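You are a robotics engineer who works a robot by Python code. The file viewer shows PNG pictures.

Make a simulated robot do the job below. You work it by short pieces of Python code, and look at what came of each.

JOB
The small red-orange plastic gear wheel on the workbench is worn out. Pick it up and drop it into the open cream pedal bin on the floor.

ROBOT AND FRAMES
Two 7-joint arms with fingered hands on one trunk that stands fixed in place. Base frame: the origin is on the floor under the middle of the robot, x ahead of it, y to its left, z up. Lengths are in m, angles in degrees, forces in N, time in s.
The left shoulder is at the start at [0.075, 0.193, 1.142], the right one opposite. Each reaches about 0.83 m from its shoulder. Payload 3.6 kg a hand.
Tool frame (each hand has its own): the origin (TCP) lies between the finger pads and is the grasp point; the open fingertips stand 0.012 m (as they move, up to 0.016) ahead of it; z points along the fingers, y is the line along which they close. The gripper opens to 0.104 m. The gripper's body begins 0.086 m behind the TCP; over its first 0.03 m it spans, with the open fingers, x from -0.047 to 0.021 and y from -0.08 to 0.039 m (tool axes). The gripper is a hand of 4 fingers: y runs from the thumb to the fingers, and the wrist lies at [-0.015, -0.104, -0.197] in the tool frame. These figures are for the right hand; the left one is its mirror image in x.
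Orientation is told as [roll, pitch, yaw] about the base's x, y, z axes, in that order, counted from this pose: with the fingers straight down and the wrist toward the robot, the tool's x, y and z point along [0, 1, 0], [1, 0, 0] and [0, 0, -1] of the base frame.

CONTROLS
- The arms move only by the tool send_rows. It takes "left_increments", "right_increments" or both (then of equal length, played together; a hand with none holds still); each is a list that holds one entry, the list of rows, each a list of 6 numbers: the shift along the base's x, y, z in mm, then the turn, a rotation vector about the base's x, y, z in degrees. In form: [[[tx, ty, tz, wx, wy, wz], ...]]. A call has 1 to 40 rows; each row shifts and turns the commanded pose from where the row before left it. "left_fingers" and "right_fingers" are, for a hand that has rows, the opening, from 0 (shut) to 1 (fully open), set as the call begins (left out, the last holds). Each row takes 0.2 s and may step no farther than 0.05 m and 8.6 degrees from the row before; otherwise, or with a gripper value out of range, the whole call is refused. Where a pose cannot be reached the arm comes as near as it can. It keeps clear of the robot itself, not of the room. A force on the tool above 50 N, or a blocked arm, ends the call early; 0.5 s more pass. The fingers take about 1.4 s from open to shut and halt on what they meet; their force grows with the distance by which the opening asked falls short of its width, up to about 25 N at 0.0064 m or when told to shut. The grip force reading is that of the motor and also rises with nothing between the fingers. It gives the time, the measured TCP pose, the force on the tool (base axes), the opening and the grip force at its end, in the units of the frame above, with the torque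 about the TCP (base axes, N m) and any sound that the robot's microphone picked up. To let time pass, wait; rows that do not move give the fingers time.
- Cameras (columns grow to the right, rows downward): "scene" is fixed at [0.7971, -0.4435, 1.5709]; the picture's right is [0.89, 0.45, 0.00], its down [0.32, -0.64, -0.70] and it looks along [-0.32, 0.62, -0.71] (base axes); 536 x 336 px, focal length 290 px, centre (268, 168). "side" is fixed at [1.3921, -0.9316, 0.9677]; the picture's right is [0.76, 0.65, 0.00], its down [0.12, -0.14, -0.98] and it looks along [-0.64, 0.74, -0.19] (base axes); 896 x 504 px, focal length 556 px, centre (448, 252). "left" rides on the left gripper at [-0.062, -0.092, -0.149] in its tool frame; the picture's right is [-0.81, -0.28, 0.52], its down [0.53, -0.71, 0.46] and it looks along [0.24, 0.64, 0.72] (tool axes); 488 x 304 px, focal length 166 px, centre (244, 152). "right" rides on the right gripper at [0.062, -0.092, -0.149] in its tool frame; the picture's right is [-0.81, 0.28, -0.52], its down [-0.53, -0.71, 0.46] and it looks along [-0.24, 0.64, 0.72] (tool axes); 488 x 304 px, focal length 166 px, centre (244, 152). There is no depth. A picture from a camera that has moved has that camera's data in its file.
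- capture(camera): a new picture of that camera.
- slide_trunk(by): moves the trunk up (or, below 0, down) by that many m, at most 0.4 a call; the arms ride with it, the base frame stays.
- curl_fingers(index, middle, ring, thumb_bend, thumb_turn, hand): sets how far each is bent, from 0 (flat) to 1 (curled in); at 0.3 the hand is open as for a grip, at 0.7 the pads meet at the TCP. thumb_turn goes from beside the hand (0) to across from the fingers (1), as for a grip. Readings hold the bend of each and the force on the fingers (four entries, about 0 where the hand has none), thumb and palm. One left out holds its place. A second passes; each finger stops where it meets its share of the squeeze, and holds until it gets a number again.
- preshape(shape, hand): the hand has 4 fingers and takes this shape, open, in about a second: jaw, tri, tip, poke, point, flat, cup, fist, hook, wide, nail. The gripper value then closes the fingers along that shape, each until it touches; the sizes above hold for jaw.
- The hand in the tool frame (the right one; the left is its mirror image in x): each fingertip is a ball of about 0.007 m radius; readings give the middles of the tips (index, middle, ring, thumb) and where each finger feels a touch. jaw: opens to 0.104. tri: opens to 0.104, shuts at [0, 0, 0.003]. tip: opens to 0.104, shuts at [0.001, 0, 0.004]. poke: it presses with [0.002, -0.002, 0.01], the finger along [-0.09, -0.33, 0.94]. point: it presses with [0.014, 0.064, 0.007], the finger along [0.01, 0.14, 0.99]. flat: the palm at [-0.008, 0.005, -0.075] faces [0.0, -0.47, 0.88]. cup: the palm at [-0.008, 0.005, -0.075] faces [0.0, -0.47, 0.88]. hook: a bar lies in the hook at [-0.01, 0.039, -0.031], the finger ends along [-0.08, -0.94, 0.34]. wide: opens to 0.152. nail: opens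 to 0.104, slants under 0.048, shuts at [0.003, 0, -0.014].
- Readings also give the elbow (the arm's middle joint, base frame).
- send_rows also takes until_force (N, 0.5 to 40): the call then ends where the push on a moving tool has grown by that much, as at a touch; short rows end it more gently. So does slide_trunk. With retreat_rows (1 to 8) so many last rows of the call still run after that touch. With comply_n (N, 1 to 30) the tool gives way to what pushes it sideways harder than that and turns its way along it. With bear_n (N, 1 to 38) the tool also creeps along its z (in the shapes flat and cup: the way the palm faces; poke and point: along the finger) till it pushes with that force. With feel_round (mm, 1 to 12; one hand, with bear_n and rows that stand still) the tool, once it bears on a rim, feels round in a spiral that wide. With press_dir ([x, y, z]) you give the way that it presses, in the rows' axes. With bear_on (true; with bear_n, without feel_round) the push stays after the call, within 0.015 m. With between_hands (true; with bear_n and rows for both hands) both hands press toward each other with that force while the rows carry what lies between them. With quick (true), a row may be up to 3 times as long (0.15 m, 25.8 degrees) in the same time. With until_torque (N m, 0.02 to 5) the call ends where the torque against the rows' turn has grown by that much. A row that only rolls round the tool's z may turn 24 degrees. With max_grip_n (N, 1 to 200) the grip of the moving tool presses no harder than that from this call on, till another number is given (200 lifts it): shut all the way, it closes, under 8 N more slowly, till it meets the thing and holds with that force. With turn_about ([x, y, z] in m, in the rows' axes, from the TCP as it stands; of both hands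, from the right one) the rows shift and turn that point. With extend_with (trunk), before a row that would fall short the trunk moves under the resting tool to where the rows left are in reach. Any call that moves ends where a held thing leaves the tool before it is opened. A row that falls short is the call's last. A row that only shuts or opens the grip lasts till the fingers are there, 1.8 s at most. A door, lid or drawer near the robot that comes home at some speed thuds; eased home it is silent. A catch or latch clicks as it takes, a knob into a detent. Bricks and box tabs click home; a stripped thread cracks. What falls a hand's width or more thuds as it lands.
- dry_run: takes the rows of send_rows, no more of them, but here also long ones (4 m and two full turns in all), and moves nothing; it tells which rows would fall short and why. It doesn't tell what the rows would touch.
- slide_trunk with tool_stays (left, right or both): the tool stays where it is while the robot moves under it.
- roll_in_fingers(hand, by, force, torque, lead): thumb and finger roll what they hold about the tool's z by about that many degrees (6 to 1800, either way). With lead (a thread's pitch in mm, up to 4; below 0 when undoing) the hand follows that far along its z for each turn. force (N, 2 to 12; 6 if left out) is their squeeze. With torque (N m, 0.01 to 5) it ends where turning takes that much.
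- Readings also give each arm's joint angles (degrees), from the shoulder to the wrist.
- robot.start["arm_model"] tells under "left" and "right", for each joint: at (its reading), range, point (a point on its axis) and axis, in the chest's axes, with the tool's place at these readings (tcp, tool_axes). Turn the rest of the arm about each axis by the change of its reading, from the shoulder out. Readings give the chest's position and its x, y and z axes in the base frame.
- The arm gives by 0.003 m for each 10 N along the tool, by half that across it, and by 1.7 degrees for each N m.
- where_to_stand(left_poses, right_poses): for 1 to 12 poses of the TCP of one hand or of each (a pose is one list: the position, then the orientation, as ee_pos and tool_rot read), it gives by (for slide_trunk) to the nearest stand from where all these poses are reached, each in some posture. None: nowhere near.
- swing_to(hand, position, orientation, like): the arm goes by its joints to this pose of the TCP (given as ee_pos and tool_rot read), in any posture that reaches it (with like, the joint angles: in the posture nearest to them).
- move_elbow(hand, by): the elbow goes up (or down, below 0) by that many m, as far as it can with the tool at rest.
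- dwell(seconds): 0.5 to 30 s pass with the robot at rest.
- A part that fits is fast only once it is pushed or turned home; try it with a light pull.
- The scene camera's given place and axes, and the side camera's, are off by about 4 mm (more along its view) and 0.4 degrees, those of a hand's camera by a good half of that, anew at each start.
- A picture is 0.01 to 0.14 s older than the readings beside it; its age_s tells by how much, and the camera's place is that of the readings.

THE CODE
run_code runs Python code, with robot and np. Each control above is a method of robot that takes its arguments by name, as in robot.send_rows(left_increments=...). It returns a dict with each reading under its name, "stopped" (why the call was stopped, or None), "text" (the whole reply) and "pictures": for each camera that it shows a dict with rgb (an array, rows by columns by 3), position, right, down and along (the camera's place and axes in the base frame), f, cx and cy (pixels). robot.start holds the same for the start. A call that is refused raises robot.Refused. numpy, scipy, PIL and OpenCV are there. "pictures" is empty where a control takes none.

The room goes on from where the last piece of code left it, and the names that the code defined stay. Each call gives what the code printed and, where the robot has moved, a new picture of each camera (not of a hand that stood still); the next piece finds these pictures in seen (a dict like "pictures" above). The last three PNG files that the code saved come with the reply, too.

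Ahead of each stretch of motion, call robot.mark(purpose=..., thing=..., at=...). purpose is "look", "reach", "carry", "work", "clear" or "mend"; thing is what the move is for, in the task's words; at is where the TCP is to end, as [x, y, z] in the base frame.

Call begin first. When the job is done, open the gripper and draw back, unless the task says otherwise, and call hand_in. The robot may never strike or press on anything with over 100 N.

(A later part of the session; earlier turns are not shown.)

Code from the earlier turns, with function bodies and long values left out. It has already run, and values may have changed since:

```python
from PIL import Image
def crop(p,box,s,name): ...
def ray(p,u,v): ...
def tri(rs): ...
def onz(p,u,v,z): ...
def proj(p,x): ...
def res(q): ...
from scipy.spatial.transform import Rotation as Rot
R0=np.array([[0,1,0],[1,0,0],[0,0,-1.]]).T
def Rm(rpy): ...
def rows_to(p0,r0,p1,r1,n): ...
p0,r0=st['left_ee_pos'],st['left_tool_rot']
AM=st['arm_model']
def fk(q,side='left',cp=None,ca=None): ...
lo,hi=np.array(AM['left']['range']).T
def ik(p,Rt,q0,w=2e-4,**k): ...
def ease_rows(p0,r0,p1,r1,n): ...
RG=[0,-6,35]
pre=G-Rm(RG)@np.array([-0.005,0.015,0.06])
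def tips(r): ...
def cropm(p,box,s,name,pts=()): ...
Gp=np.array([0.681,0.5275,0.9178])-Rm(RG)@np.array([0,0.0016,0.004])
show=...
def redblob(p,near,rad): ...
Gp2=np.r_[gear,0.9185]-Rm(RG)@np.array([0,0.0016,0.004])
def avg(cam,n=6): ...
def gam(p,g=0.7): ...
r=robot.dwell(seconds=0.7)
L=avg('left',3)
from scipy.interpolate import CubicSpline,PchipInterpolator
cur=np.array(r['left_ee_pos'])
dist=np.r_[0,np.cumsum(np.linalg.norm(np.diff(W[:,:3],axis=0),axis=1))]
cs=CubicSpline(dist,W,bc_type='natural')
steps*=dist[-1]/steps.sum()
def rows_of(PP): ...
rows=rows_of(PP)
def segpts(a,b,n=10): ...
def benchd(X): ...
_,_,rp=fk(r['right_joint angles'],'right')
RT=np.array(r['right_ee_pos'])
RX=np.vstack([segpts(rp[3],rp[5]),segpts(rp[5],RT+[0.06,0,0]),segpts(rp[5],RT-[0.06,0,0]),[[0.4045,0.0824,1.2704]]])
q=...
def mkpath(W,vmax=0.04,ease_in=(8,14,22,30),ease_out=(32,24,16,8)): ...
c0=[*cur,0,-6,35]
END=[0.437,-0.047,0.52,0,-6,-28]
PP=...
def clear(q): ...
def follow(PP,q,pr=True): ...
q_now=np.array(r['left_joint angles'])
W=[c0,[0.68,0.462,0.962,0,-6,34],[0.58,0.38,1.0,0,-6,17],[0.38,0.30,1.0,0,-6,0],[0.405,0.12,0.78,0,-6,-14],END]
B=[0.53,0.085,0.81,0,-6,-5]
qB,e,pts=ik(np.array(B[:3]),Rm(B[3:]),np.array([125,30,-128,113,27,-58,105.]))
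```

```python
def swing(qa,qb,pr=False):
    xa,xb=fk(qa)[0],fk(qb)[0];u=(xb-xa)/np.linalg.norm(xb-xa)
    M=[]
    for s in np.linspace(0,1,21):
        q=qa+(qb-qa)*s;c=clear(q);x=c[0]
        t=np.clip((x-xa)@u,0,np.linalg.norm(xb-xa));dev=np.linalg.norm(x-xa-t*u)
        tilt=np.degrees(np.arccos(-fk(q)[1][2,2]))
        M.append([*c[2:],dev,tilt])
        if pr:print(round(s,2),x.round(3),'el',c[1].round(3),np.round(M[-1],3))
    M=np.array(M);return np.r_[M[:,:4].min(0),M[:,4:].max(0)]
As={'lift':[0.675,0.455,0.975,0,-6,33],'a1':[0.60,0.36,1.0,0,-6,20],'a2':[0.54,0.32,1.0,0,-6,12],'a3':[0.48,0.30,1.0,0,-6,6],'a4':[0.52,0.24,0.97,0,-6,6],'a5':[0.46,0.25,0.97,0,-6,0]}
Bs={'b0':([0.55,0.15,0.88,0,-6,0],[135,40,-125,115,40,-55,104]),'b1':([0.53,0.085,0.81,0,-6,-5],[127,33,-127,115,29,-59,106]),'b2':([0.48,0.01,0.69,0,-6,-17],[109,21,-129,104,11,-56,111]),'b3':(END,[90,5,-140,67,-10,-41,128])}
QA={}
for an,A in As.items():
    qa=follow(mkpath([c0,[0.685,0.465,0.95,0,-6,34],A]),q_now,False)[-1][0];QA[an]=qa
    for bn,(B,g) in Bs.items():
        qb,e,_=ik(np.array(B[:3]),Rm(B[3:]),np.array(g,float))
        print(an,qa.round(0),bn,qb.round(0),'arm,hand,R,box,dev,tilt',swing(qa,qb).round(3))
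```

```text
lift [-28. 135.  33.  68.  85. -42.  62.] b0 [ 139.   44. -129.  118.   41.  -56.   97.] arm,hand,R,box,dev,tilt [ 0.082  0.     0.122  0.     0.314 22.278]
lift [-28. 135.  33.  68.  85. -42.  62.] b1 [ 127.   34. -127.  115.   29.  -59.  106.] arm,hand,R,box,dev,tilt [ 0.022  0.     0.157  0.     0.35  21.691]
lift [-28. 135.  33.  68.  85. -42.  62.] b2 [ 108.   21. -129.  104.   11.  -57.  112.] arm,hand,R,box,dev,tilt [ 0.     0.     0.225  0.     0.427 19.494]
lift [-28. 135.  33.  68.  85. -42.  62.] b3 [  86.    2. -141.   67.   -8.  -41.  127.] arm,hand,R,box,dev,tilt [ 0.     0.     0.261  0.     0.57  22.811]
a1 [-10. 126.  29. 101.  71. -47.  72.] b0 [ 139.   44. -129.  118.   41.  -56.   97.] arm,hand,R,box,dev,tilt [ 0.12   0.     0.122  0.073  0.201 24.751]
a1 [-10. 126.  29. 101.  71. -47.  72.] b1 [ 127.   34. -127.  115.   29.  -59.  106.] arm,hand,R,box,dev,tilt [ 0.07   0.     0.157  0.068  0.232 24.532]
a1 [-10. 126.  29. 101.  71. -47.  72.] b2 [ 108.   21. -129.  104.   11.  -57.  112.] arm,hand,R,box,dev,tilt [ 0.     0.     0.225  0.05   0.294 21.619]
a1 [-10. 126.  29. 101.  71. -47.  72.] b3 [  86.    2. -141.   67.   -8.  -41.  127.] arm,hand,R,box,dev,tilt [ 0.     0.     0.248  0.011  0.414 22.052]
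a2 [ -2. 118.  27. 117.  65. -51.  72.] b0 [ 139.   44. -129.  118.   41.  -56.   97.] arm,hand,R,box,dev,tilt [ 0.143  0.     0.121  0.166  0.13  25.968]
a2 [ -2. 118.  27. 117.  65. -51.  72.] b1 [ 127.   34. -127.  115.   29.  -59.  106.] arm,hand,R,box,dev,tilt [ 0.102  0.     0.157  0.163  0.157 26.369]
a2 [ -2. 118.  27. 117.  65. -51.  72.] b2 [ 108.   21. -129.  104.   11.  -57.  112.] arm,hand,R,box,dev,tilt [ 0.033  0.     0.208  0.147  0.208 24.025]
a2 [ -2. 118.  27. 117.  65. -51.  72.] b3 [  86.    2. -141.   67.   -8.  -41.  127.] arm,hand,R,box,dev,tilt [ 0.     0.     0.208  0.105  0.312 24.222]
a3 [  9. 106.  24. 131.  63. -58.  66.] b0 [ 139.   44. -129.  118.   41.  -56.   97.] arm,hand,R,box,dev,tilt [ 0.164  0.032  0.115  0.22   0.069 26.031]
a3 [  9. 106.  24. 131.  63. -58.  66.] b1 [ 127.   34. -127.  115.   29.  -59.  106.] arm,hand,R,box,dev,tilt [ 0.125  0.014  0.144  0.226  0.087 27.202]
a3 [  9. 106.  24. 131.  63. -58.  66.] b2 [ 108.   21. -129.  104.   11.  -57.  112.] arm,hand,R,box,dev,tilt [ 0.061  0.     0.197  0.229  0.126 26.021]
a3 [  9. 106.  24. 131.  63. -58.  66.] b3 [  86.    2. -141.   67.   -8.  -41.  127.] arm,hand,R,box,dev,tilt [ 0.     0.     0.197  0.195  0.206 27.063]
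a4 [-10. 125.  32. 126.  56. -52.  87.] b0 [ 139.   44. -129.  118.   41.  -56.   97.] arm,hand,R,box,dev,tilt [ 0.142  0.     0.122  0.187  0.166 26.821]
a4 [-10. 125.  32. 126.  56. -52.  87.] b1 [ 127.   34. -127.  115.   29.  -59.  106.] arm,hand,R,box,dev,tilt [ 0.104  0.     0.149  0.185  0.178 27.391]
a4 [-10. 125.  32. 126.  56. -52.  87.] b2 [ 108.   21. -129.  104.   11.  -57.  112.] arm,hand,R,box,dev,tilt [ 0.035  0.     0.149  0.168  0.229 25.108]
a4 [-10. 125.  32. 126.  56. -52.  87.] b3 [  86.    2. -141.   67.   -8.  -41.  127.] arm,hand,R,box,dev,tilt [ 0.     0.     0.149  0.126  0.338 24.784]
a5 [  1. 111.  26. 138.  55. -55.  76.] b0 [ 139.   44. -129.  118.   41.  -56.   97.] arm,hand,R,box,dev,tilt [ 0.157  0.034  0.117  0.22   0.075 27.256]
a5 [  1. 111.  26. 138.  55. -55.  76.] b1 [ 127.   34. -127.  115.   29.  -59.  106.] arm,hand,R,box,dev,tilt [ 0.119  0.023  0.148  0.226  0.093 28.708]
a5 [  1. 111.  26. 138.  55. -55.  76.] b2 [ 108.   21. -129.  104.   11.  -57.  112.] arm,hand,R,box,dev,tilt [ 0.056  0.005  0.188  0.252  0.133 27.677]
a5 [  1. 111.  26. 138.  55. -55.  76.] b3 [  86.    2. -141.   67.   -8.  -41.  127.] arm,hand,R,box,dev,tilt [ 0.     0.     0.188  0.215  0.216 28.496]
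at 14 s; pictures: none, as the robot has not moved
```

```python
q0=np.array(AM['left']['at'])
o=follow(np.linspace([*p0,0,0,0],[*pre,*RG],25),q0,False);print(o[-1][0].round(1),o[-1][2][1],'real -30.4 129.6 34.7 59.7 90.4 -40.2 49.4 el .272 .423 1.224')
o=follow(np.linspace([*pre,*RG],[*Gp,*RG],6),np.array([-30.4,129.6,34.7,59.7,90.4,-40.2,49.4]),False);print(o[-1][0].round(1),o[-1][2][1],'real -41.9 133.9 37.1 50.9 93.5 -34.5 48.7 el .2995 .405 1.188')
o=follow(np.linspace([*Gp,*RG],[*Gp2,*RG],6),np.array([-41.9,133.9,37.1,50.9,93.5,-34.5,48.7]),False);print(o[-1][0].round(1),o[-1][2][1],'real -34.2 135.9 30.9 67.4 79.7 -37 71.2 el .297 .400 1.220')
for A in ([0.50,0.34,1.02,0,-6,10],[0.48,0.33,1.03,0,-6,5],[0.46,0.33,1.02,0,-6,5],[0.50,0.36,1.04,0,-6,5]):
    qa=follow(mkpath([c0,[0.685,0.465,0.95,0,-6,34],A]),q_now,False)[-1][0]
    for B,g in (([0.50,0.22,0.95,0,-6,0],[135,55,-115,130,50,-60,90]),([0.52,0.20,0.93,0,-6,0],[140,48,-125,125,45,-55,97]),([0.50,0.17,0.90,0,-6,0],[135,45,-125,125,40,-58,100])):
        qb,e,_=ik(np.array(B[:3]),Rm(B[3:]),np.array(g,float))
        o=follow(mkpath([B,[0.485,0.04,0.72,0,-6,-14],END]),qb,False)
        print(A[:3],qa.round(0),B[:3],qb.round(0),swing(qa,qb).round(3),'descent',np.array([x[2][2:] for x in o]).min(0).round(3))
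```

```text
[-31.  128.7  37.2  59.3  89.3 -41.3  48.3] [0.2693 0.4244 1.2207] real -30.4 129.6 34.7 59.7 90.4 -40.2 49.4 el .272 .423 1.224
[-41.4 133.6  36.9  51.3  93.4 -34.6  48.7] [0.2985 0.4059 1.1905] real -41.9 133.9 37.1 50.9 93.5 -34.5 48.7 el .2995 .405 1.188
[-34.2 135.8  31.3  66.9  80.3 -37.3  70.2] [0.2971 0.3985 1.2194] real -34.2 135.9 30.9 67.4 79.7 -37 71.2 el .297 .400 1.220
[0.5, 0.34, 1.02] [ 11. 106.  24. 123.  68. -59.  60.] [0.5, 0.22, 0.95] [ 142.   67. -116.  131.   51.  -63.   75.] [ 0.218  0.052  0.148  0.214  0.057 13.972] descent [0.101 0.125 0.136 0.224]
[0.5, 0.34, 1.02] [ 11. 106.  24. 123.  68. -59.  60.] [0.52, 0.2, 0.93] [ 148.   58. -129.  127.   47.  -57.   85.] [ 0.203  0.042  0.129  0.215  0.061 19.656] descent [0.119 0.138 0.128 0.237]
[0.5, 0.34, 1.02] [ 11. 106.  24. 123.  68. -59.  60.] [0.5, 0.17, 0.9] [ 142.   54. -127.  130.   40.  -62.   95.] [ 0.187  0.032  0.122  0.217  0.067 19.822] descent [0.12  0.164 0.127 0.237]
[0.48, 0.33, 1.03] [ 16. 100.  25. 127.  71. -63.  52.] [0.5, 0.22, 0.95] [ 142.   67. -116.  131.   51.  -63.   75.] [ 0.214  0.072  0.148  0.238  0.04  13.273] descent [0.101 0.125 0.136 0.224]
[0.48, 0.33, 1.03] [ 16. 100.  25. 127.  71. -63.  52.] [0.52, 0.2, 0.93] [ 148.   58. -129.  127.   47.  -57.   85.] [ 0.2    0.067  0.126  0.237  0.042 18.935] descent [0.119 0.138 0.128 0.237]
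[0.48, 0.33, 1.03] [ 16. 100.  25. 127.  71. -63.  52.] [0.5, 0.17, 0.9] [ 142.   54. -127.  130.   40.  -62.   95.] [ 0.189  0.058  0.119  0.229  0.047 19.178] descent [0.12  0.164 0.127 0.237]
[0.46, 0.33, 1.02] [ 18.  92.  25. 131.  68. -70.  51.] [0.5, 0.22, 0.95] [ 142.   67. -116.  131.   51.  -63.   75.] [ 0.204  0.085  0.147  0.252  0.019 12.378] descent [0.101 0.125 0.136 0.224]
[0.46, 0.33, 1.02] [ 18.  92.  25. 131.  68. -70.  51.] [0.52, 0.2, 0.93] [ 148.   58. -129.  127.   47.  -57.   85.] [ 0.189  0.081  0.121  0.237  0.037 17.805] descent [0.119 0.138 0.128 0.237]
[0.46, 0.33, 1.02] [ 18.  92.  25. 131.  68. -70.  51.] [0.5, 0.17, 0.9] [ 142.   54. -127.  130.   40.  -62.   95.] [ 0.178  0.074  0.114  0.227  0.033 18.313] descent [0.12  0.164 0.127 0.237]
[0.5, 0.36, 1.04] [ 14. 100.  26. 119.  75. -61.  45.] [0.5, 0.22, 0.95] [ 142.   67. -116.  131.   51.  -63.   75.] [ 0.214  0.064  0.148  0.209  0.048 12.747] descent [0.101 0.125 0.136 0.224]
[0.5, 0.36, 1.04] [ 14. 100.  26. 119.  75. -61.  45.] [0.52, 0.2, 0.93] [ 148.   58. -129.  127.   47.  -57.   85.] [ 0.2    0.054  0.127  0.207  0.052 18.364] descent [0.119 0.138 0.128 0.237]
[0.5, 0.36, 1.04] [ 14. 100.  26. 119.  75. -61.  45.] [0.5, 0.17, 0.9] [ 142.   54. -127.  130.   40.  -62.   95.] [ 0.188  0.044  0.12   0.209  0.058 18.436] descent [0.12  0.164 0.127 0.237]
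at 14 s; pictures: none, as the robot has not moved
```

```python
A=[0.475,0.33,1.03,0,-6,5]
PP=mkpath([c0,[0.687,0.469,0.95,0,-6,34.5],[0.62,0.42,1.01,0,-6,25],A],vmax=0.04,ease_in=(8,12,20,30),ease_out=(30,20,10))
o=follow(PP,q_now)
rows=rows_of(PP);d=robot.dry_run(left_increments=[rows]);print(d['text'])
if 'every row is in reach' in d['text']:
    robot.mark(purpose='carry',thing='red-orange gear wheel',at=A[:3])
    r=robot.send_rows(left_increments=[rows]);show(r)
```

```text
0 [ 0.69  0.47  0.92  0.   -6.   35.  ] [-38. 138.  34.  59.  86. -36.  63.] 0.0 el [0.308 0.391 1.206] [0.203 0.018 0.31  0.124]
1 [ 0.69  0.47  0.93  0.   -6.   34.94] [-38. 137.  34.  59.  86. -37.  62.] 0.0 el [0.307 0.391 1.209] [0.211 0.026 0.311 0.124]
2 [ 0.69  0.47  0.94  0.   -6.   34.79] [-36. 137.  34.  60.  87. -38.  61.] 0.0 el [0.304 0.393 1.215] [0.222 0.037 0.311 0.124]
3 [ 0.69  0.47  0.96  0.   -6.   34.23] [-33. 136.  34.  62.  87. -40.  60.] 0.0 el [0.297 0.396 1.225] [0.239 0.054 0.314 0.126]
4 [ 0.67  0.46  0.98  0.   -6.   32.4 ] [-28. 134.  33.  68.  85. -41.  61.] 0.0 el [0.281 0.405 1.241] [0.26  0.075 0.322 0.131]
5 [ 0.65  0.44  1.    0.   -6.   28.68] [-19. 130.  31.  80.  81. -44.  62.] 0.0 el [0.252 0.422 1.258] [0.277 0.096 0.315 0.147]
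6 [ 0.61  0.42  1.01  0.   -6.   24.3 ] [-12. 125.  30.  91.  77. -46.  63.] 0.0 el [0.221 0.44  1.265] [0.277 0.11  0.297 0.168]
7 [ 0.58  0.4   1.02  0.   -6.   19.92] [ -5. 120.  28. 100.  74. -49.  62.] 0.0 el [0.192 0.456 1.263] [0.276 0.119 0.264 0.189]
8 [ 0.55  0.38  1.03  0.   -6.   15.6 ] [  2. 115.  27. 109.  72. -52.  60.] 0.0 el [0.165 0.47  1.253] [0.275 0.124 0.239 0.209]
9 [ 0.52  0.36  1.03  0.   -6.   11.34] [  8. 109.  25. 117.  71. -56.  58.] 0.0 el [0.141 0.483 1.234] [0.271 0.127 0.22  0.228]
10 [ 0.5   0.34  1.03  0.   -6.    8.17] [ 13. 104.  25. 122.  71. -60.  55.] 0.0 el [0.126 0.492 1.214] [0.266 0.128 0.211 0.241]
11 [ 0.48  0.33  1.03  0.   -6.    6.06] [ 15. 100.  25. 126.  71. -63.  53.] 0.0 el [0.117 0.497 1.197] [0.26  0.128 0.207 0.25 ]
12 [ 0.47  0.33  1.03  0.   -6.    5.  ] [ 17.  98.  25. 128.  71. -65.  52.] 0.0 el [0.114 0.499 1.188] [0.257 0.128 0.206 0.254]
every row is in reach
left fingertips at the last pose, as now bent (base frame): [[0.482, 0.33, 1.027], [0.466, 0.338, 1.079], [0.46, 0.354, 1.087], [0.464, 0.329, 1.026]]
stopped None
t 16.9
left_ee_pos [0.4761, 0.3306, 1.0287]
left_tool_rot [0.0, -6.0, 4.8]
left_wrist_force [-0.2, -0.1, 0.4]
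left_wrist_torque [0.01, 0.0, -0.02]
left_finger_gap 0.0026
left_grip_force 3.2
left_shape tip
left_bend [0.69, 0.99, 1.0, 0.68, 1.0]
left_finger forces [3.1, 0.1, 0.1, 0.0, 3.5, 0.0]
left_fingertips [[-0.0012, 0.007, 0.0043], [0.0083, -0.0022, -0.0563], [0.0252, -0.0048, -0.0638], [-0.002, -0.0108, 0.0027]]
left_touch [[0.0007, 0.0031, 0.0038], None, None, [0.0012, -0.0048, 0.003]]
left_joint angles [17.5, 98.0, 23.0, 127.6, 70.1, -64.0, 52.1]
left_elbow [0.1137, 0.5006, 1.1894]
left joints allow a turn about the tool's z of [210.0, -140.0]
chest position [0.056, -0.0004, 1.1525]
at 17 s; pictures: scene, left, side
```

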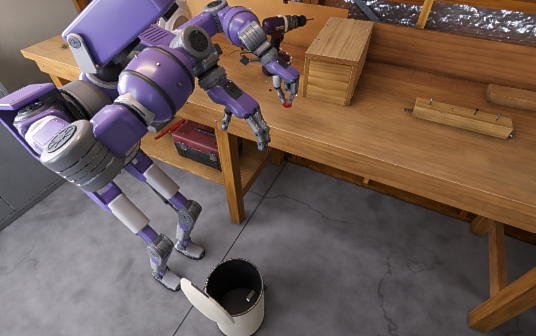

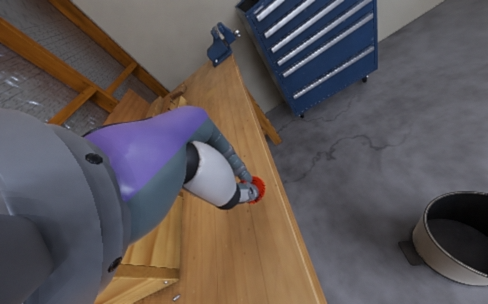

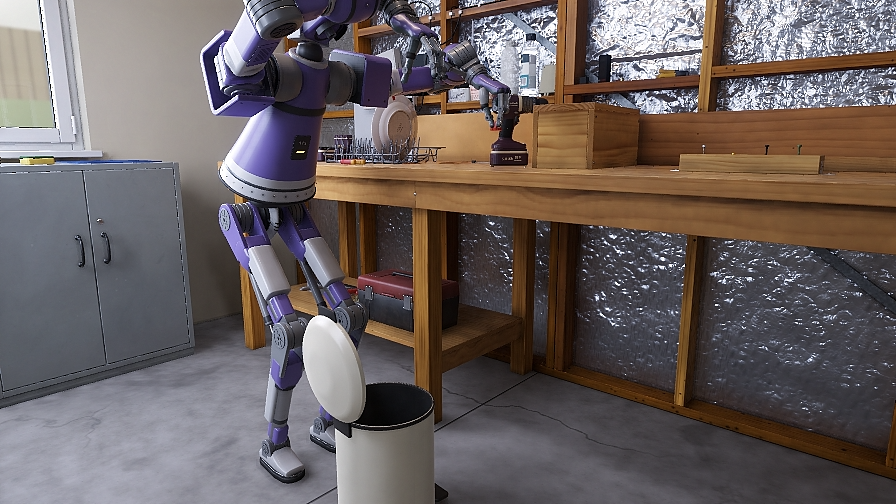

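```python
Lold=L
L=avg('left',4);D2=avg('side',4)
a=Image.fromarray(gam(Lold)['rgb']).crop((225,160,275,215)).resize((700,770),Image.BICUBIC)
b=Image.fromarray(gam(L)['rgb']).crop((225,160,275,215)).resize((700,770),Image.BICUBIC)
im=Image.new('RGB',(1400,770));im.paste(a,(0,0));im.paste(b,(700,0));im.save('a.png')
cropm(gam(D2),(470,90,520,140),16,'b.png')
cropm(gam(avg('scene',4)),(265,75,310,120),18,'c.png')
print(redblob(Lold,(255,190),22),redblob(L,(255,190),22))
```

```text
(np.float64(259.6333333333333), np.float64(190.0151515151515), np.int64(165)) (np.float64(258.6081081081081), np.float64(188.21891891891892), np.int64(185))
at 17 s; pictures: a.png, b.png, c.png
```

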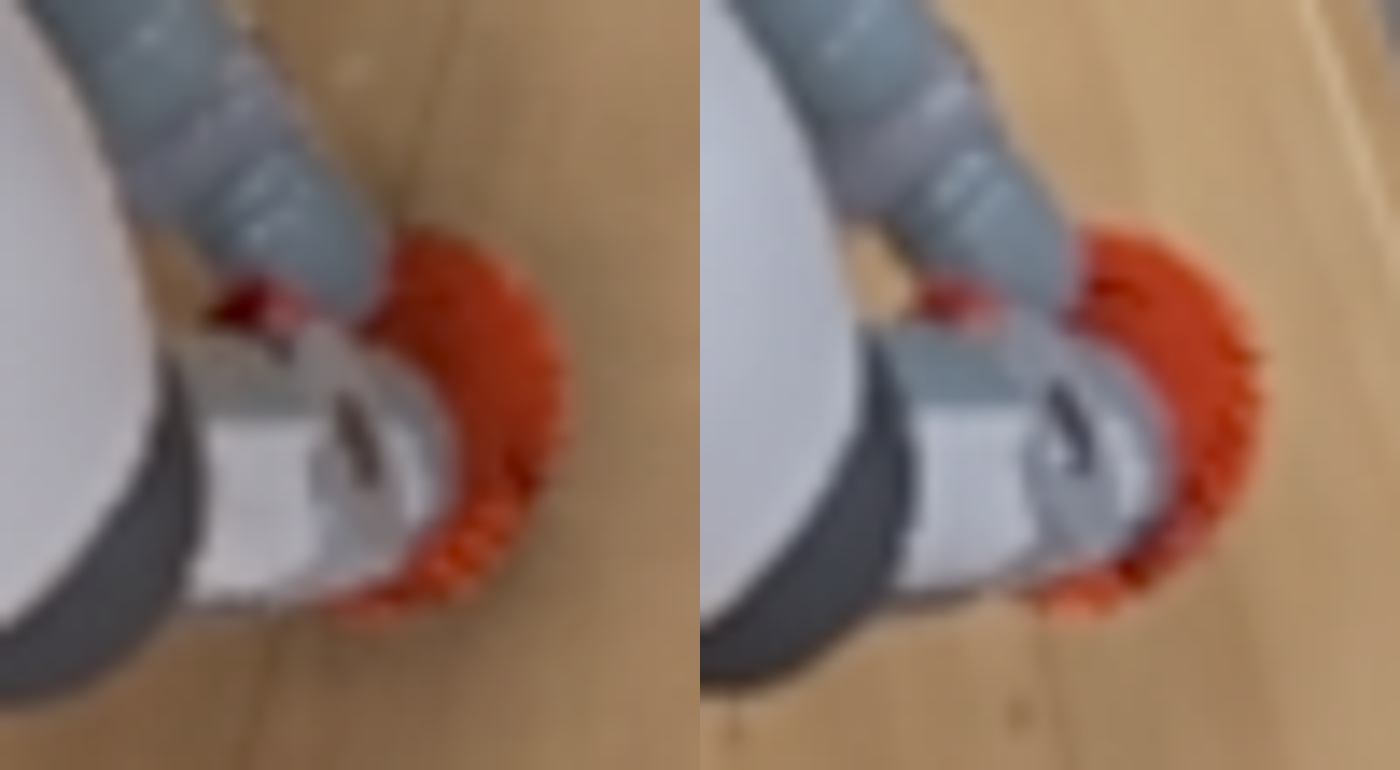

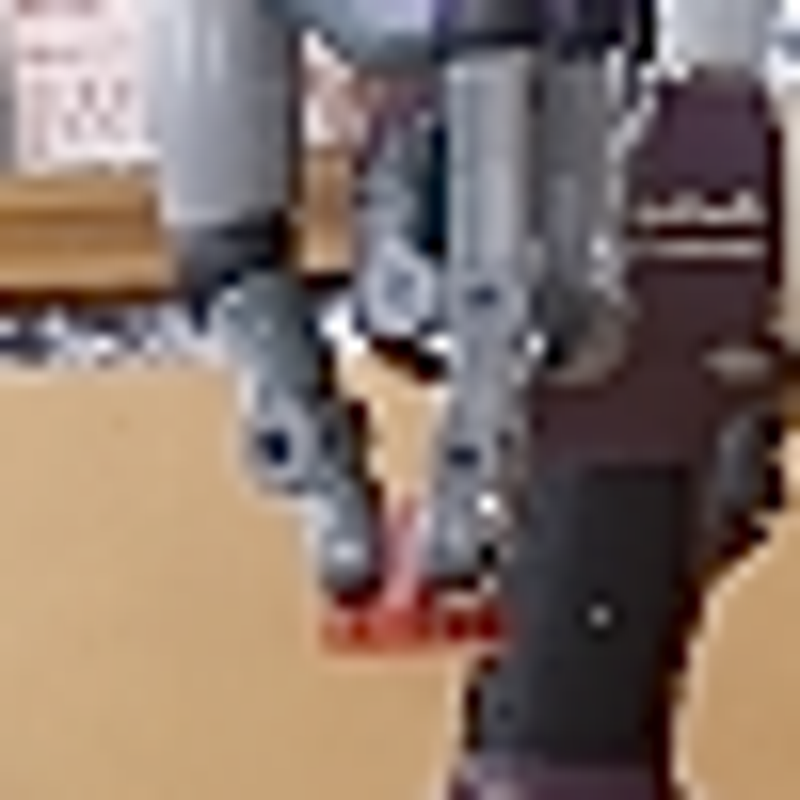

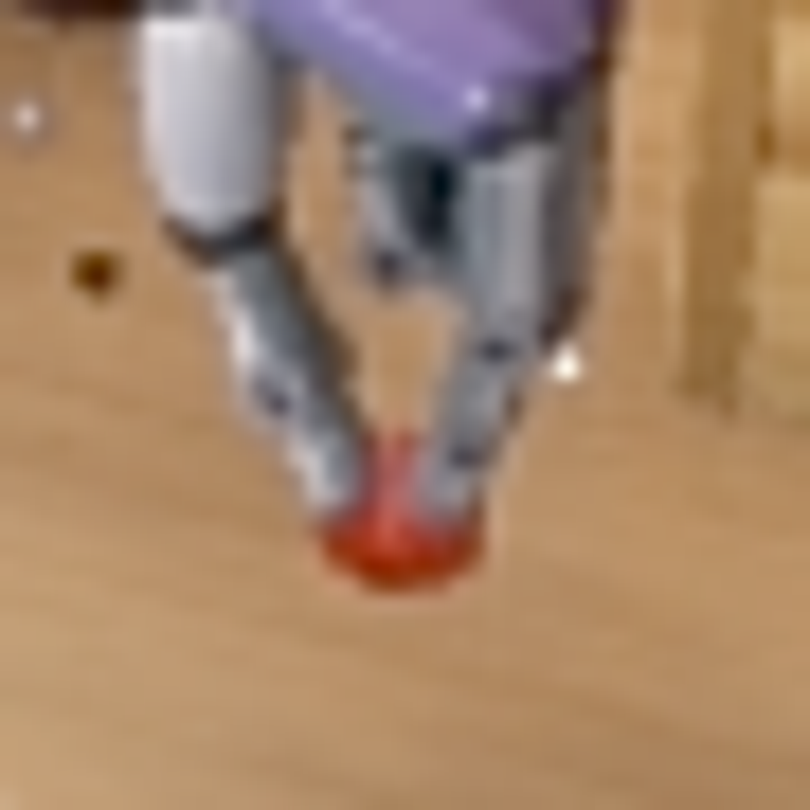

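```python
import cv2
L1=avg('left',6)
r=robot.dwell(seconds=0.8);show(r)
L2=avg('left',6)
def shift(a,b,box):
    x0,y0,x1,y1=box
    A_=cv2.resize(a['rgb'][y0:y1,x0:x1].astype(np.float32),None,fx=10,fy=10,interpolation=cv2.INTER_CUBIC)
    B_=cv2.resize(b['rgb'][y0-3:y1+3,x0-3:x1+3].astype(np.float32),None,fx=10,fy=10,interpolation=cv2.INTER_CUBIC)
    m=cv2.matchTemplate(B_,A_,cv2.TM_CCOEFF_NORMED);v,u=np.unravel_index(m.argmax(),m.shape);return (u-30)/10,(v-30)/10,round(float(m.max()),3)
for n,box in dict(thumb=(241,186,256,200),index=(240,168,252,180),disc=(256,174,268,196),shaft=(240,178,248,184)).items():
    print(n,'since grasp',shift(Lold,L1,box),'in dwell',shift(L1,L2,box))
```

```text
stopped None
t 17.6
left_ee_pos [0.4761, 0.3302, 1.0282]
left_tool_rot [-0.1, -5.9, 5.0]
left_wrist_force [-0.6, -1.1, 0.5]
left_mean force [0.26, -0.05, -0.05]
left_wrist_torque [-0.01, 0.03, -0.02]
left_finger_gap 0.0015
left_grip_force 3.0
left_shape tip
left_bend [0.69, 0.98, 0.99, 0.69, 1.0]
left_finger forces [3.0, 0.0, 0.0, 0.0, 3.4, 0.1]
left_fingertips [[-0.0012, 0.007, 0.0043], [0.0078, -0.0031, -0.0539], [0.0244, -0.0069, -0.0605], [-0.0009, -0.0105, 0.0031]]
left_touch [[0.0008, 0.0029, 0.0039], None, None, [0.0007, -0.0051, 0.0041]]
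left_joint angles [17.4, 98.2, 23.0, 127.6, 70.1, -64.0, 52.2]
left_elbow [0.1146, 0.5013, 1.1941]
chest position [0.0561, -0.0006, 1.1525]
thumb since grasp (np.float64(0.9), np.float64(-1.0), 0.942) in dwell (np.float64(-0.3), np.float64(-0.3), 0.953)
index since grasp (np.float64(0.1), np.float64(-0.4), 0.711) in dwell (np.float64(0.0), np.float64(0.0), 0.979)
disc since grasp (np.float64(0.3), np.float64(-0.1), 0.914) in dwell (np.float64(-0.1), np.float64(-0.1), 0.986)
shaft since grasp (np.float64(0.2), np.float64(-0.5), 0.869) in dwell (np.float64(0.0), np.float64(-0.1), 0.912)
at 18 s; pictures: scene, side
```

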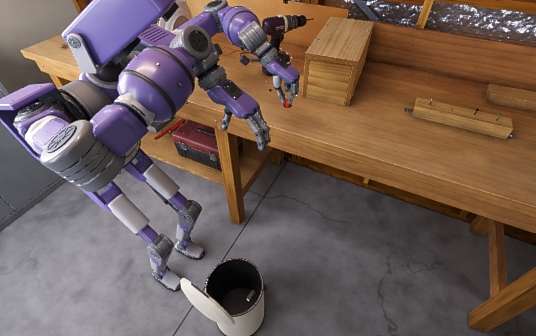

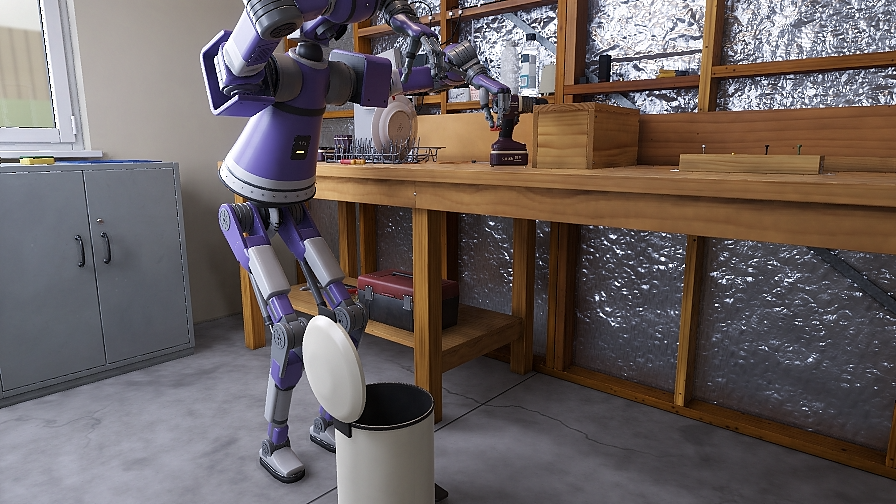

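```python
qa=np.array(r['left_joint angles'])
B=[0.515,0.195,0.935,0,-6,0]
qb,e,_=ik(np.array(B[:3]),Rm(B[3:]),np.array([150,56,-131,128,45,-57,88.]));print(qb.round(1),e)
m=swing(qa,qb,True)
o=follow(mkpath([B,[0.495,0.04,0.74,0,-6,-14],END]),qb,False);md=np.array([x[2][2:] for x in o]).min(0);print(m,md)
if m[1]>0.06 and m[2]>0.11 and md[0]>0.11:
    robot.mark(purpose='carry',thing='red-orange gear wheel',at=B[:3])
    try:
        r=robot.swing_to(hand='left',position=B[:3],orientation=B[3:],like=qb.round(1).tolist());show(r)
    except robot.Refused as ex: print('refused',ex)
```

```text
[ 151.2   56.6 -131.1  127.9   48.   -57.3   86.7] 4.437777259404009e-07
0.0 [0.475 0.33  1.025] el [0.114 0.499 1.189] [0.258 0.123 0.208 0.254 0.    5.773]
0.05 [0.474 0.335 1.016] el [0.107 0.501 1.178] [0.254 0.114 0.218 0.247 0.011 6.11 ]
0.1 [0.473 0.337 1.006] el [0.104 0.503 1.166] [0.25  0.104 0.225 0.243 0.02  7.214]
0.15 [0.473 0.335 0.996] el [0.103 0.504 1.154] [0.245 0.094 0.23  0.243 0.027 8.86 ]
0.2 [0.474 0.329 0.986] el [0.104 0.504 1.143] [ 0.239  0.085  0.233  0.245  0.032 10.777]
0.25 [0.477 0.319 0.977] el [0.108 0.503 1.132] [ 0.23   0.077  0.234  0.249  0.035 12.762]
0.3 [0.48  0.306 0.969] el [0.115 0.502 1.122] [ 0.22   0.072  0.232  0.25   0.035 14.667]
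0.35 [0.484 0.291 0.961] el [0.124 0.5   1.113] [ 0.211  0.074  0.229  0.25   0.033 16.38 ]
0.4 [0.487 0.274 0.955] el [0.134 0.498 1.107] [ 0.205  0.081  0.224  0.251  0.029 17.81 ]
0.45 [0.491 0.256 0.95 ] el [0.146 0.495 1.103] [ 0.201  0.092  0.211  0.251  0.024 18.881]
0.5 [0.494 0.238 0.946] el [0.159 0.491 1.101] [ 0.199  0.107  0.197  0.252  0.018 19.533]
0.55 [0.497 0.22  0.942] el [0.173 0.487 1.102] [ 0.2    0.122  0.182  0.252  0.014 19.721]
0.6 [0.499 0.203 0.94 ] el [0.186 0.483 1.105] [ 0.203  0.137  0.167  0.25   0.014 19.414]
0.65 [0.5   0.188 0.937] el [0.2   0.478 1.112] [ 0.21   0.15   0.154  0.246  0.017 18.599]
0.7 [0.501 0.176 0.935] el [0.212 0.473 1.121] [ 0.216  0.161  0.141  0.243  0.023 17.281]
0.75 [0.502 0.168 0.933] el [0.224 0.468 1.133] [ 0.221  0.168  0.131  0.24   0.03  15.487]
0.8 [0.504 0.164 0.932] el [0.233 0.462 1.147] [ 0.226  0.173  0.124  0.239  0.034 13.272]
0.85 [0.505 0.164 0.93 ] el [0.241 0.457 1.164] [ 0.233  0.173  0.119  0.24   0.033 10.746]
0.9 [0.508 0.169 0.93 ] el [0.246 0.451 1.182] [0.24  0.168 0.118 0.245 0.027 8.145]
0.95 [0.511 0.179 0.932] el [0.248 0.446 1.201] [0.246 0.158 0.12  0.255 0.016 6.101]
1.0 [0.515 0.195 0.935] el [0.248 0.44  1.222] [0.25  0.144 0.125 0.267 0.    5.975]
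[ 0.1988  0.0724  0.1183  0.2387  0.0348 19.7208] [0.1261 0.1438 0.1221 0.2455]
refused it found no way there; nothing moved
at 18 s; pictures: scene, side
```

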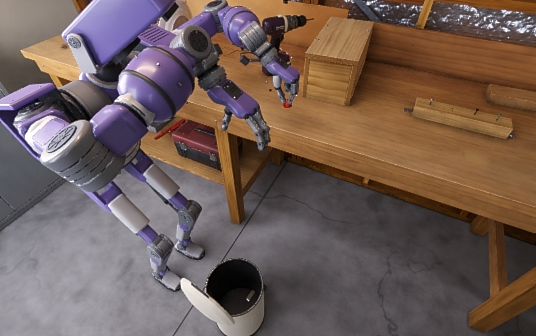

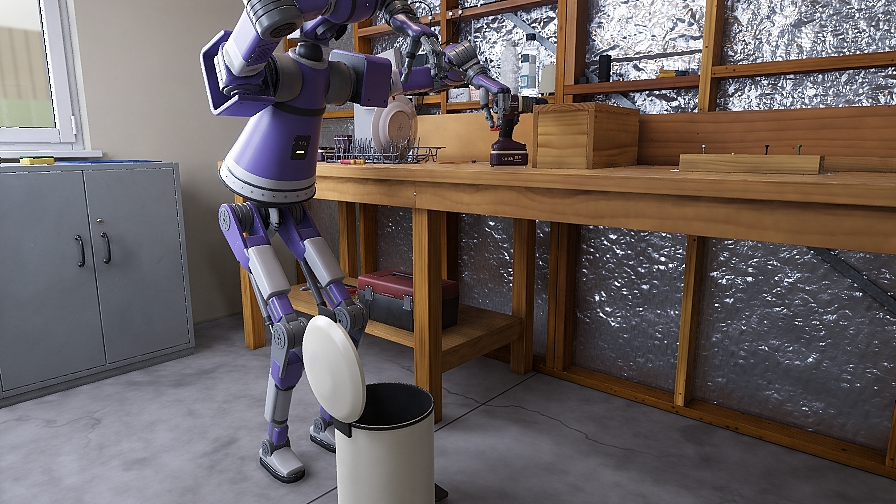

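```python
cands=[]
for Bp in ([0.50,0.25,0.98],[0.52,0.25,0.98],[0.48,0.26,0.98],[0.50,0.23,0.97],[0.50,0.28,1.0]):
  for g in ([140,68,-112,130,55,-63,70],[150,68,-122,130,55,-63,70],[158,66,-130,130,55,-63,70]):
    B=Bp+[0,-6,0]
    qb,e,_=ik(np.array(B[:3]),Rm(B[3:]),np.array(g,float))
    m=swing(qa,qb)
    o=follow(mkpath([B,[0.54,0.14,0.89,0,-6,-4],[0.50,0.02,0.74,0,-6,-14],END]),qb,False);md=np.array([x[2][2:] for x in o]).min(0)
    cands.append((B,qb,m,md));print(len(cands)-1,Bp,qb.round(0),m.round(3),md.round(3),max(x[1] for x in o).round(3))
```

```text
0 [0.5, 0.25, 0.98] [ 143.   73. -111.  129.   58.  -65.   65.] [ 0.225  0.084  0.173  0.24   0.03  10.968] [0.102 0.115 0.113 0.229] 0.0
1 [0.5, 0.25, 0.98] [ 152.   72. -121.  129.   58.  -62.   66.] [ 0.225  0.085  0.173  0.241  0.029 12.404] [0.115 0.115 0.113 0.239] 0.0
2 [0.5, 0.25, 0.98] [ 159.   70. -129.  129.   59.  -59.   68.] [ 0.225  0.086  0.171  0.242  0.027 13.801] [0.125 0.115 0.113 0.249] 0.0
3 [0.52, 0.25, 0.98] [ 143.   70. -111.  125.   59.  -63.   64.] [ 0.22   0.081  0.17   0.238  0.032 12.284] [0.102 0.115 0.112 0.229] 0.0
4 [0.52, 0.25, 0.98] [ 151.   69. -121.  125.   59.  -60.   66.] [ 0.22   0.083  0.169  0.239  0.031 13.887] [0.115 0.115 0.112 0.239] 0.0
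5 [0.52, 0.25, 0.98] [ 158.   67. -129.  125.   60.  -57.   68.] [ 0.22   0.083  0.166  0.24   0.03  15.411] [0.125 0.115 0.112 0.249] 0.0
6 [0.48, 0.26, 0.98] [ 144.   78. -110.  133.   58.  -66.   63.] [0.232 0.087 0.189 0.242 0.027 9.071] [0.101 0.108 0.112 0.229] 0.0
7 [0.48, 0.26, 0.98] [ 153.   77. -121.  133.   58.  -63.   64.] [ 0.232  0.087  0.189  0.243  0.026 10.131] [0.115 0.108 0.112 0.239] 0.0
8 [0.48, 0.26, 0.98] [ 161.   76. -129.  133.   59.  -61.   66.] [ 0.232  0.088  0.188  0.243  0.025 11.232] [0.125 0.108 0.112 0.249] 0.0
9 [0.5, 0.23, 0.97] [ 142.   70. -111.  130.   55.  -65.   70.] [ 0.218  0.081  0.155  0.242  0.032 12.12 ] [0.102 0.125 0.111 0.229] 0.0
10 [0.5, 0.23, 0.97] [ 150.   68. -121.  130.   55.  -62.   72.] [ 0.219  0.082  0.154  0.243  0.031 13.785] [0.116 0.125 0.111 0.239] 0.0
11 [0.5, 0.23, 0.97] [ 157.   67. -129.  130.   56.  -60.   74.] [ 0.218  0.084  0.152  0.243  0.029 15.347] [0.125 0.125 0.111 0.249] 0.0
12 [0.5, 0.28, 1.0] [ 146.   78. -109.  127.   64.  -65.   56.] [0.233 0.093 0.189 0.237 0.025 9.508] [0.1   0.112 0.113 0.228] 0.0
13 [0.5, 0.28, 1.0] [ 155.   77. -119.  127.   64.  -62.   57.] [ 0.233  0.093  0.189  0.238  0.025 10.544] [0.114 0.112 0.113 0.238] 0.0
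14 [0.5, 0.28, 1.0] [ 163.   76. -128.  127.   64.  -60.   58.] [ 0.233  0.093  0.189  0.239  0.025 11.603] [0.124 0.112 0.113 0.248] 0.0
at 18 s; pictures: none, as the robot has not moved
```

```python
for k in (8,7,6):
    B,qb,m,md=cands[k]
    robot.mark(purpose='carry',thing='red-orange gear wheel',at=B[:3])
    try:
        r=robot.swing_to(hand='left',position=B[:3],orientation=B[3:],like=qb.round(1).tolist());print(k,qb.round(0));show(r);break
    except robot.Refused as ex: print(k,'refused',ex)
```

```text
8 refused it found no way there; nothing moved
7 refused it found no way there; nothing moved
6 refused it found no way there; nothing moved
at 18 s; pictures: scene, side
```

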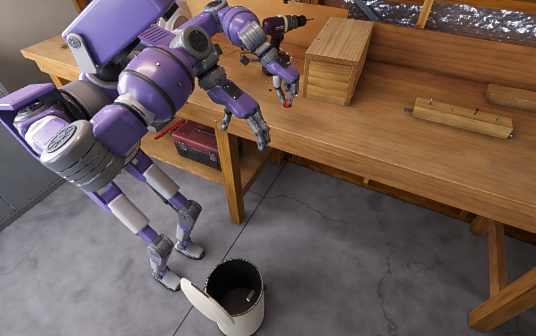

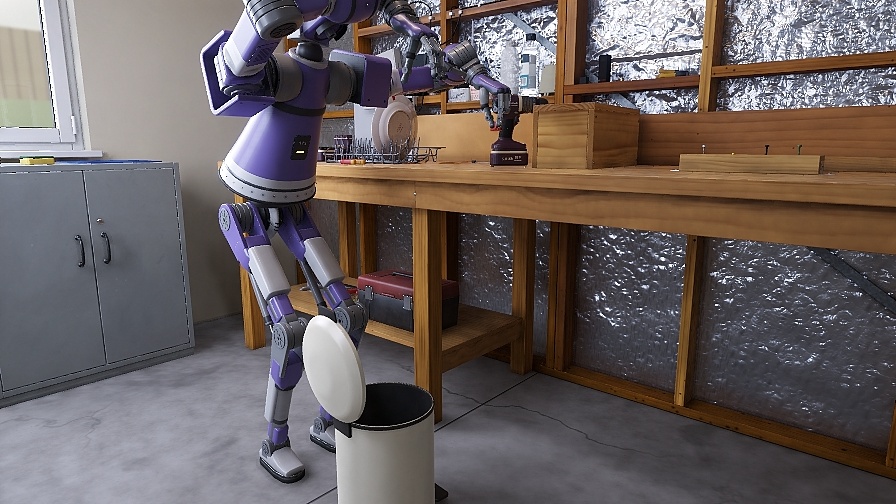

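```python
import time
m_=AM['left'];AX=np.array(m_['axis']);AX/=np.linalg.norm(AX,axis=1)[:,None];PT=np.array(m_['point']);AT=np.array(m_['at'])
CP=np.array(r['chest position']);CA=np.array(r['chest axes']).T;TC=np.array(m_['tcp']);TA=np.array(m_['tool_axes']).T
KK=np.array([[[0,-a[2],a[1]],[a[2],0,-a[0]],[-a[1],a[0],0]] for a in AX]);K2=KK@KK
def fkj(q):
    th=np.radians(q-AT);Rs=np.eye(3)+np.sin(th)[:,None,None]*KK+(1-np.cos(th))[:,None,None]*K2
    Rr=CA.copy();t=CP.copy();pts=np.zeros((7,3));ax=np.zeros((7,3))
    for i in range(7):
        pts[i]=Rr@PT[i]+t;ax[i]=Rr@AX[i];Rr=Rr@Rs[i];t=pts[i]-Rr@PT[i]
    x=Rr@TC+t
    return x,Rr@TA,pts,np.vstack([np.cross(ax,x-pts).T,ax.T])
def step(q,p,Rt,it=3):
    for _ in range(it):
        x,Rr,pts,J=fkj(q);E=Rt@Rr.T
        e=np.r_[p-x,0.5*np.array([E[2,1]-E[1,2],E[0,2]-E[2,0],E[1,0]-E[0,1]])]
        q=q+np.degrees(J.T@np.linalg.solve(J@J.T+1e-5*np.eye(6),e))
    return q,x,Rr,pts
def sim(PP,q,sub=2):
    PPs=np.vstack([np.linspace(a,b,sub,endpoint=False) for a,b in zip(PP[:-1],PP[1:])]+[PP[-1]])
    Rts=Rot.from_euler('xyz',PPs[:,3:],degrees=True).as_matrix()@R0
    out=[]
    for p,Rt in zip(PPs,Rts):
        q,x,Rr,pts=step(q,p[:3],Rt,2)
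        cam=x+Rr@np.array([-0.062,-0.092,-0.149])
        A_=np.vstack([segpts(pts[1],pts[3],6),segpts(pts[3],pts[5],6)]);H=np.vstack([segpts(pts[5],x,4),[cam]])
        X=np.vstack([A_,H])
        out.append([*q,*pts[3],benchd(A_),benchd(H),np.linalg.norm(X[:,None]-RX[None],axis=2).min()])
    return np.array(out)[::sub]
c1=[*r['left_ee_pos'],*r['left_tool_rot']]
def build(v):
    return mkpath([c1,v[0:6],v[6:12],v[12:18],[*END[:3],*v[18:21]]],vmax=0.035)
def cost(v):
    PP=build(v);o=sim(PP,qa);q=o[:,:7]
    c=0
    c+=200*max(0,0.135-o[:,10].min())+200*max(0,0.07-o[:,11].min())+200*max(0,0.13-o[:,12].min())
    c+=0.5*(np.maximum(0,lo+5-q.min(0))+np.maximum(0,q.max(0)-hi+5)).sum()
    c+=0.2*max(0,np.abs(np.diff(q,axis=0)).max()-15)
    c+=10*np.linalg.norm(np.diff(PP[:,:3],axis=0),axis=1).sum()+0.015*np.linalg.norm(np.diff(PP[:,3:],axis=0),axis=1).sum()
    c+=0.05*max(0,np.abs(PP[:,3:5]).max()-25)
    return c
v0=np.array([0.44,0.31,0.99,0,-6,0, 0.50,0.17,0.89,0,-6,-5, 0.50,0.02,0.73,0,-6,-14, 0,-6,-28.])
t0=time.time();print(cost(v0),time.time()-t0)
o=sim(build(v0),qa);print(np.c_[build(v0)[:,:3],o].round(2))
```

```text
43.166851755717545 0.03889608383178711
[[  0.48   0.33   1.03  16.9   98.94  23.04 127.11  70.24 -63.34  52.46
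    0.11   0.5    1.19   0.26   0.13   0.21]
 [  0.47   0.33   1.02  17.74  96.67  22.53 128.61  69.17 -64.53  51.71
    0.11   0.5    1.18   0.26   0.12   0.21]
 [  0.46   0.32   1.01  18.95  92.42  21.95 131.1   67.31 -66.91  50.12
    0.1    0.5    1.16   0.25   0.11   0.22]
 [  0.45   0.32   1.    19.36  86.3   21.98 134.53  64.57 -70.23  47.69
    0.1    0.5    1.13   0.23   0.1    0.22]
 [  0.44   0.3    0.98  17.79  83.31  21.   137.81  61.17 -70.31  47.67
    0.09   0.5    1.11   0.21   0.09   0.23]
 [  0.44   0.28   0.96  16.13  92.02  13.87 139.45  56.37 -61.25  56.96
    0.1    0.5    1.15   0.24   0.08   0.23]
 [  0.45   0.26   0.94   3.05 108.06  16.73 138.98  47.99 -50.13  74.96
    0.15   0.48   1.23   0.23   0.09   0.21]
 [  0.46   0.23   0.93 -10.58 117.44  25.28 136.67  41.27 -48.53  87.31
    0.2    0.46   1.24   0.22   0.11   0.18]
 [  0.48   0.2    0.91 -20.64 125.62  31.86 133.07  37.22 -49.07  96.
    0.24   0.44   1.25   0.22   0.14   0.16]
 [  0.5    0.17   0.89 -28.28 132.75  36.59 128.97  34.77 -50.13 101.86
    0.28   0.41   1.24   0.22   0.17   0.14]
 [  0.51   0.14   0.87 -34.5  138.75  39.9  125.15  32.66 -51.32 105.97
    0.31   0.38   1.23   0.22   0.19   0.14]
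 [  0.52   0.11   0.85 -39.97 143.9   42.25 121.69  30.4  -52.52 109.08
    0.33   0.36   1.21   0.22   0.21   0.15]
 [  0.52   0.09   0.82 -45.04 148.43  43.87 118.47  27.89 -53.66 111.52
    0.35   0.34   1.19   0.22   0.23   0.16]
 [  0.52   0.07   0.8  -49.89 152.46  44.93 115.35  25.1  -54.63 113.48
    0.36   0.32   1.17   0.21   0.25   0.16]
 [  0.51   0.05   0.77 -54.64 156.09  45.51 112.15  22.08 -55.33 115.06
    0.37   0.3    1.15   0.21   0.26   0.17]
 [  0.5    0.03   0.74 -59.32 159.37  45.68 108.72  18.85 -55.62 116.32
    0.37   0.28   1.13   0.2    0.27   0.18]
 [  0.5    0.01   0.71 -63.98 162.31  45.51 104.89  15.49 -55.38 117.34
    0.37   0.27   1.1    0.19   0.28   0.19]
 [  0.49  -0.     0.69 -68.62 164.95  45.1  100.59  12.   -54.55 118.19
    0.37   0.25   1.08   0.18   0.29   0.21]
 [  0.48  -0.01   0.66 -73.3  167.39  44.53  95.73   8.42 -53.17 119.
    0.37   0.24   1.05   0.17   0.29   0.22]
 [  0.47  -0.02   0.62 -78.06 169.69  43.88  90.25   4.75 -51.24 119.85
    0.36   0.23   1.03   0.16   0.3    0.23]
 [  0.46  -0.03   0.59 -82.95 171.94  43.21  84.01   0.96 -48.74 120.84
    0.35   0.22   1.     0.16   0.3    0.24]
 [  0.45  -0.04   0.56 -87.61 174.05  42.66  77.49  -2.67 -45.93 121.95
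    0.34   0.2    0.98   0.15   0.31   0.25]
 [  0.44  -0.04   0.54 -91.27 175.72  42.3   71.95  -5.55 -43.44 123.
    0.33   0.2    0.96   0.15   0.31   0.26]
 [  0.44  -0.05   0.53 -93.83 176.91  42.1   67.87  -7.6  -41.57 123.84
    0.32   0.19   0.95   0.15   0.31   0.27]
 [  0.44  -0.05   0.52 -95.15 177.54  42.01  65.68  -8.69 -40.56 124.32
    0.32   0.19   0.95   0.16   0.31   0.27]]
at 18 s; pictures: none, as the robot has not moved
```

```python
rng=np.random.default_rng(0)
def cem(v,sig,iters,n=40,k=8,tmax=50):
    t0=time.time();best=(cost(v),v)
    for it in range(iters):
        V=v+sig*rng.standard_normal((n,len(v)));V[0]=best[1]
        cc=np.array([cost(x) for x in V]);i=np.argsort(cc)[:k]
        if cc[i[0]]<best[0]:best=(cc[i[0]],V[i[0]].copy())
        sig=0.75*sig+0.25*np.sqrt(((V[i]-v)**2).mean(0));v=V[i].mean(0)
        if time.time()-t0>tmax:break
    return best,sig,it
v0=np.array([0.43,0.28,0.98,10,-6,-15, 0.50,0.17,0.89,10,-6,-20, 0.50,0.02,0.73,0,-6,-20, 0,-6,-28.])
sig=np.r_[np.tile([.02,.02,.02,8,8,12],3),5,5,10]
(bc,bv),sg,it=cem(v0,sig,60);print(bc,it,bv.round(3))
PP=build(bv);o=sim(PP,qa);np.set_printoptions(linewidth=200);print(np.c_[PP,o].round(2))
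print(robot.dry_run(left_increments=[rows_of(PP)])['text'])
```

```text
11.867538442893231 27 [  0.43    0.241   1.001 -25.257 -13.555 -35.55    0.57    0.198   0.902
   0.343  18.85  -30.93    0.565   0.014   0.707   0.506  27.147 -39.799
  -2.714  20.294 -32.415]
[[  0.48   0.33   1.03  -0.1   -5.9    5.    16.9   98.94  23.04 127.11  70.24 -63.34  52.46   0.11   0.5    1.19   0.26   0.13   0.21]
 [  0.47   0.32   1.03  -2.7   -6.94   1.19  19.34  92.89  22.96 128.06  71.59 -63.52  46.42   0.1    0.5    1.16   0.25   0.13   0.21]
 [  0.46   0.31   1.02  -7.17  -8.72  -5.4   21.46  83.    24.76 128.54  75.82 -64.56  35.23   0.1    0.5    1.11   0.21   0.12   0.23]
 [  0.45   0.29   1.02 -13.75 -11.2  -15.29  21.26  74.26  27.32 126.8   86.41 -63.87  19.53   0.09   0.5    1.07   0.16   0.13   0.26]
 [  0.43   0.26   1.01 -21.05 -13.42 -27.04  23.66  71.81  22.48 121.83 102.31 -62.05   2.37   0.09   0.49   1.05   0.15   0.13   0.26]
 [  0.43   0.24   1.   -25.59 -13.3  -36.62  36.97  75.26   3.24 115.87 115.08 -60.52 -10.19   0.11   0.49   1.07   0.17   0.14   0.25]
 [  0.45   0.22   0.98 -24.89  -9.6  -40.73  56.85  70.29 -15.64 111.54 110.5  -66.65  -9.11   0.15   0.48   1.05   0.15   0.14   0.24]
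 [  0.47   0.22   0.97 -20.24  -3.27 -40.59  69.29  62.99 -25.69 108.    98.47 -73.88  -3.22   0.19   0.46   1.04   0.14   0.14   0.24]
 [  0.51   0.21   0.95 -13.28   4.49 -37.81  79.39  55.31 -34.87 103.36  84.92 -80.96   2.27   0.23   0.44   1.04   0.14   0.13   0.22]
 [  0.54   0.21   0.92  -5.69  12.46 -33.97  87.31  46.84 -43.51  95.96  72.74 -87.29   5.08   0.28   0.41   1.04   0.14   0.13   0.18]
 [  0.57   0.2    0.9    0.87  19.43 -30.69  92.8   38.27 -50.83  86.    63.85 -91.06   4.98   0.31   0.37   1.04   0.14   0.14   0.16]
 [  0.59   0.18   0.88   5.21  24.53 -29.12  95.87  30.47 -56.13  75.77  58.52 -91.86   3.32   0.34   0.33   1.04   0.14   0.15   0.13]
 [  0.61   0.16   0.85   7.46  27.85 -29.12  97.12  23.69 -59.68  66.81  55.51 -90.71   1.44   0.35   0.29   1.04   0.14   0.17   0.13]
 [  0.61   0.13   0.83   8.03  29.68 -30.31  97.    18.03 -61.92  59.87  53.85 -88.5   -0.02   0.36   0.26   1.04   0.15   0.2    0.13]
 [  0.61   0.11   0.8    7.33  30.31 -32.28  95.84  13.55 -63.26  55.19  52.97 -85.74  -0.82   0.36   0.24   1.03   0.16   0.23   0.13]
 [  0.6    0.08   0.78   5.75  30.03 -34.64  93.86  10.19 -64.05  52.58  52.46 -82.69  -0.95   0.36   0.22   1.02   0.16   0.26   0.14]
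 [  0.59   0.05   0.75   3.7   29.13 -37.01  91.26   7.77 -64.58  51.51  52.04 -79.43  -0.57   0.35   0.21   1.     0.16   0.28   0.15]
 [  0.57   0.03   0.72   1.59  27.89 -38.99  88.25   6.07 -65.07  51.36  51.49 -75.99   0.24   0.35   0.2    0.99   0.16   0.3    0.17]
 [  0.56   0.01   0.7   -0.19  26.61 -40.2   85.02   4.91 -65.68  51.63  50.55 -72.45   1.52   0.34   0.19   0.97   0.16   0.31   0.2 ]
 [  0.54  -0.01   0.67  -1.46  25.42 -40.49  81.67   4.18 -66.49  52.08  49.07 -68.85   3.43   0.33   0.19   0.96   0.16   0.32   0.21]
 [  0.52  -0.02   0.64  -2.28  24.33 -39.98  78.24   3.76 -67.46  52.57  47.   -65.17   5.98   0.31   0.19   0.94   0.15   0.33   0.23]
 [  0.5   -0.03   0.61  -2.73  23.31 -38.84  74.76   3.5  -68.54  52.85  44.34 -61.38   9.1    0.3    0.18   0.93   0.15   0.34   0.25]
 [  0.48  -0.04   0.58  -2.9   22.36 -37.2   71.28   3.21 -69.66  52.64  41.12 -57.46  12.7    0.29   0.18   0.91   0.15   0.34   0.27]
 [  0.46  -0.04   0.56  -2.89  21.52 -35.4   68.13   2.74 -70.65  51.73  37.73 -53.7   16.32   0.27   0.18   0.9    0.16   0.34   0.29]
 [  0.45  -0.04   0.54  -2.82  20.9  -33.93  65.82   2.15 -71.33  50.43  34.96 -50.73  19.16   0.26   0.18   0.89   0.16   0.34   0.31]
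 [  0.44  -0.05   0.53  -2.75  20.5  -32.92  64.32   1.61 -71.74  49.19  33.03 -48.66  21.08   0.26   0.17   0.89   0.16   0.34   0.32]
 [  0.44  -0.05   0.52  -2.71  20.29 -32.41  63.58   1.28 -71.93  48.44  32.04 -47.58  22.05   0.25   0.17   0.89   0.16   0.35   0.32]]
every row is in reach
left fingertips at the last pose, as now bent (base frame): [[0.44, -0.051, 0.516], [0.455, -0.046, 0.573], [0.464, -0.032, 0.58], [0.426, -0.042, 0.523]]
at 18 s; pictures: scene, side
```

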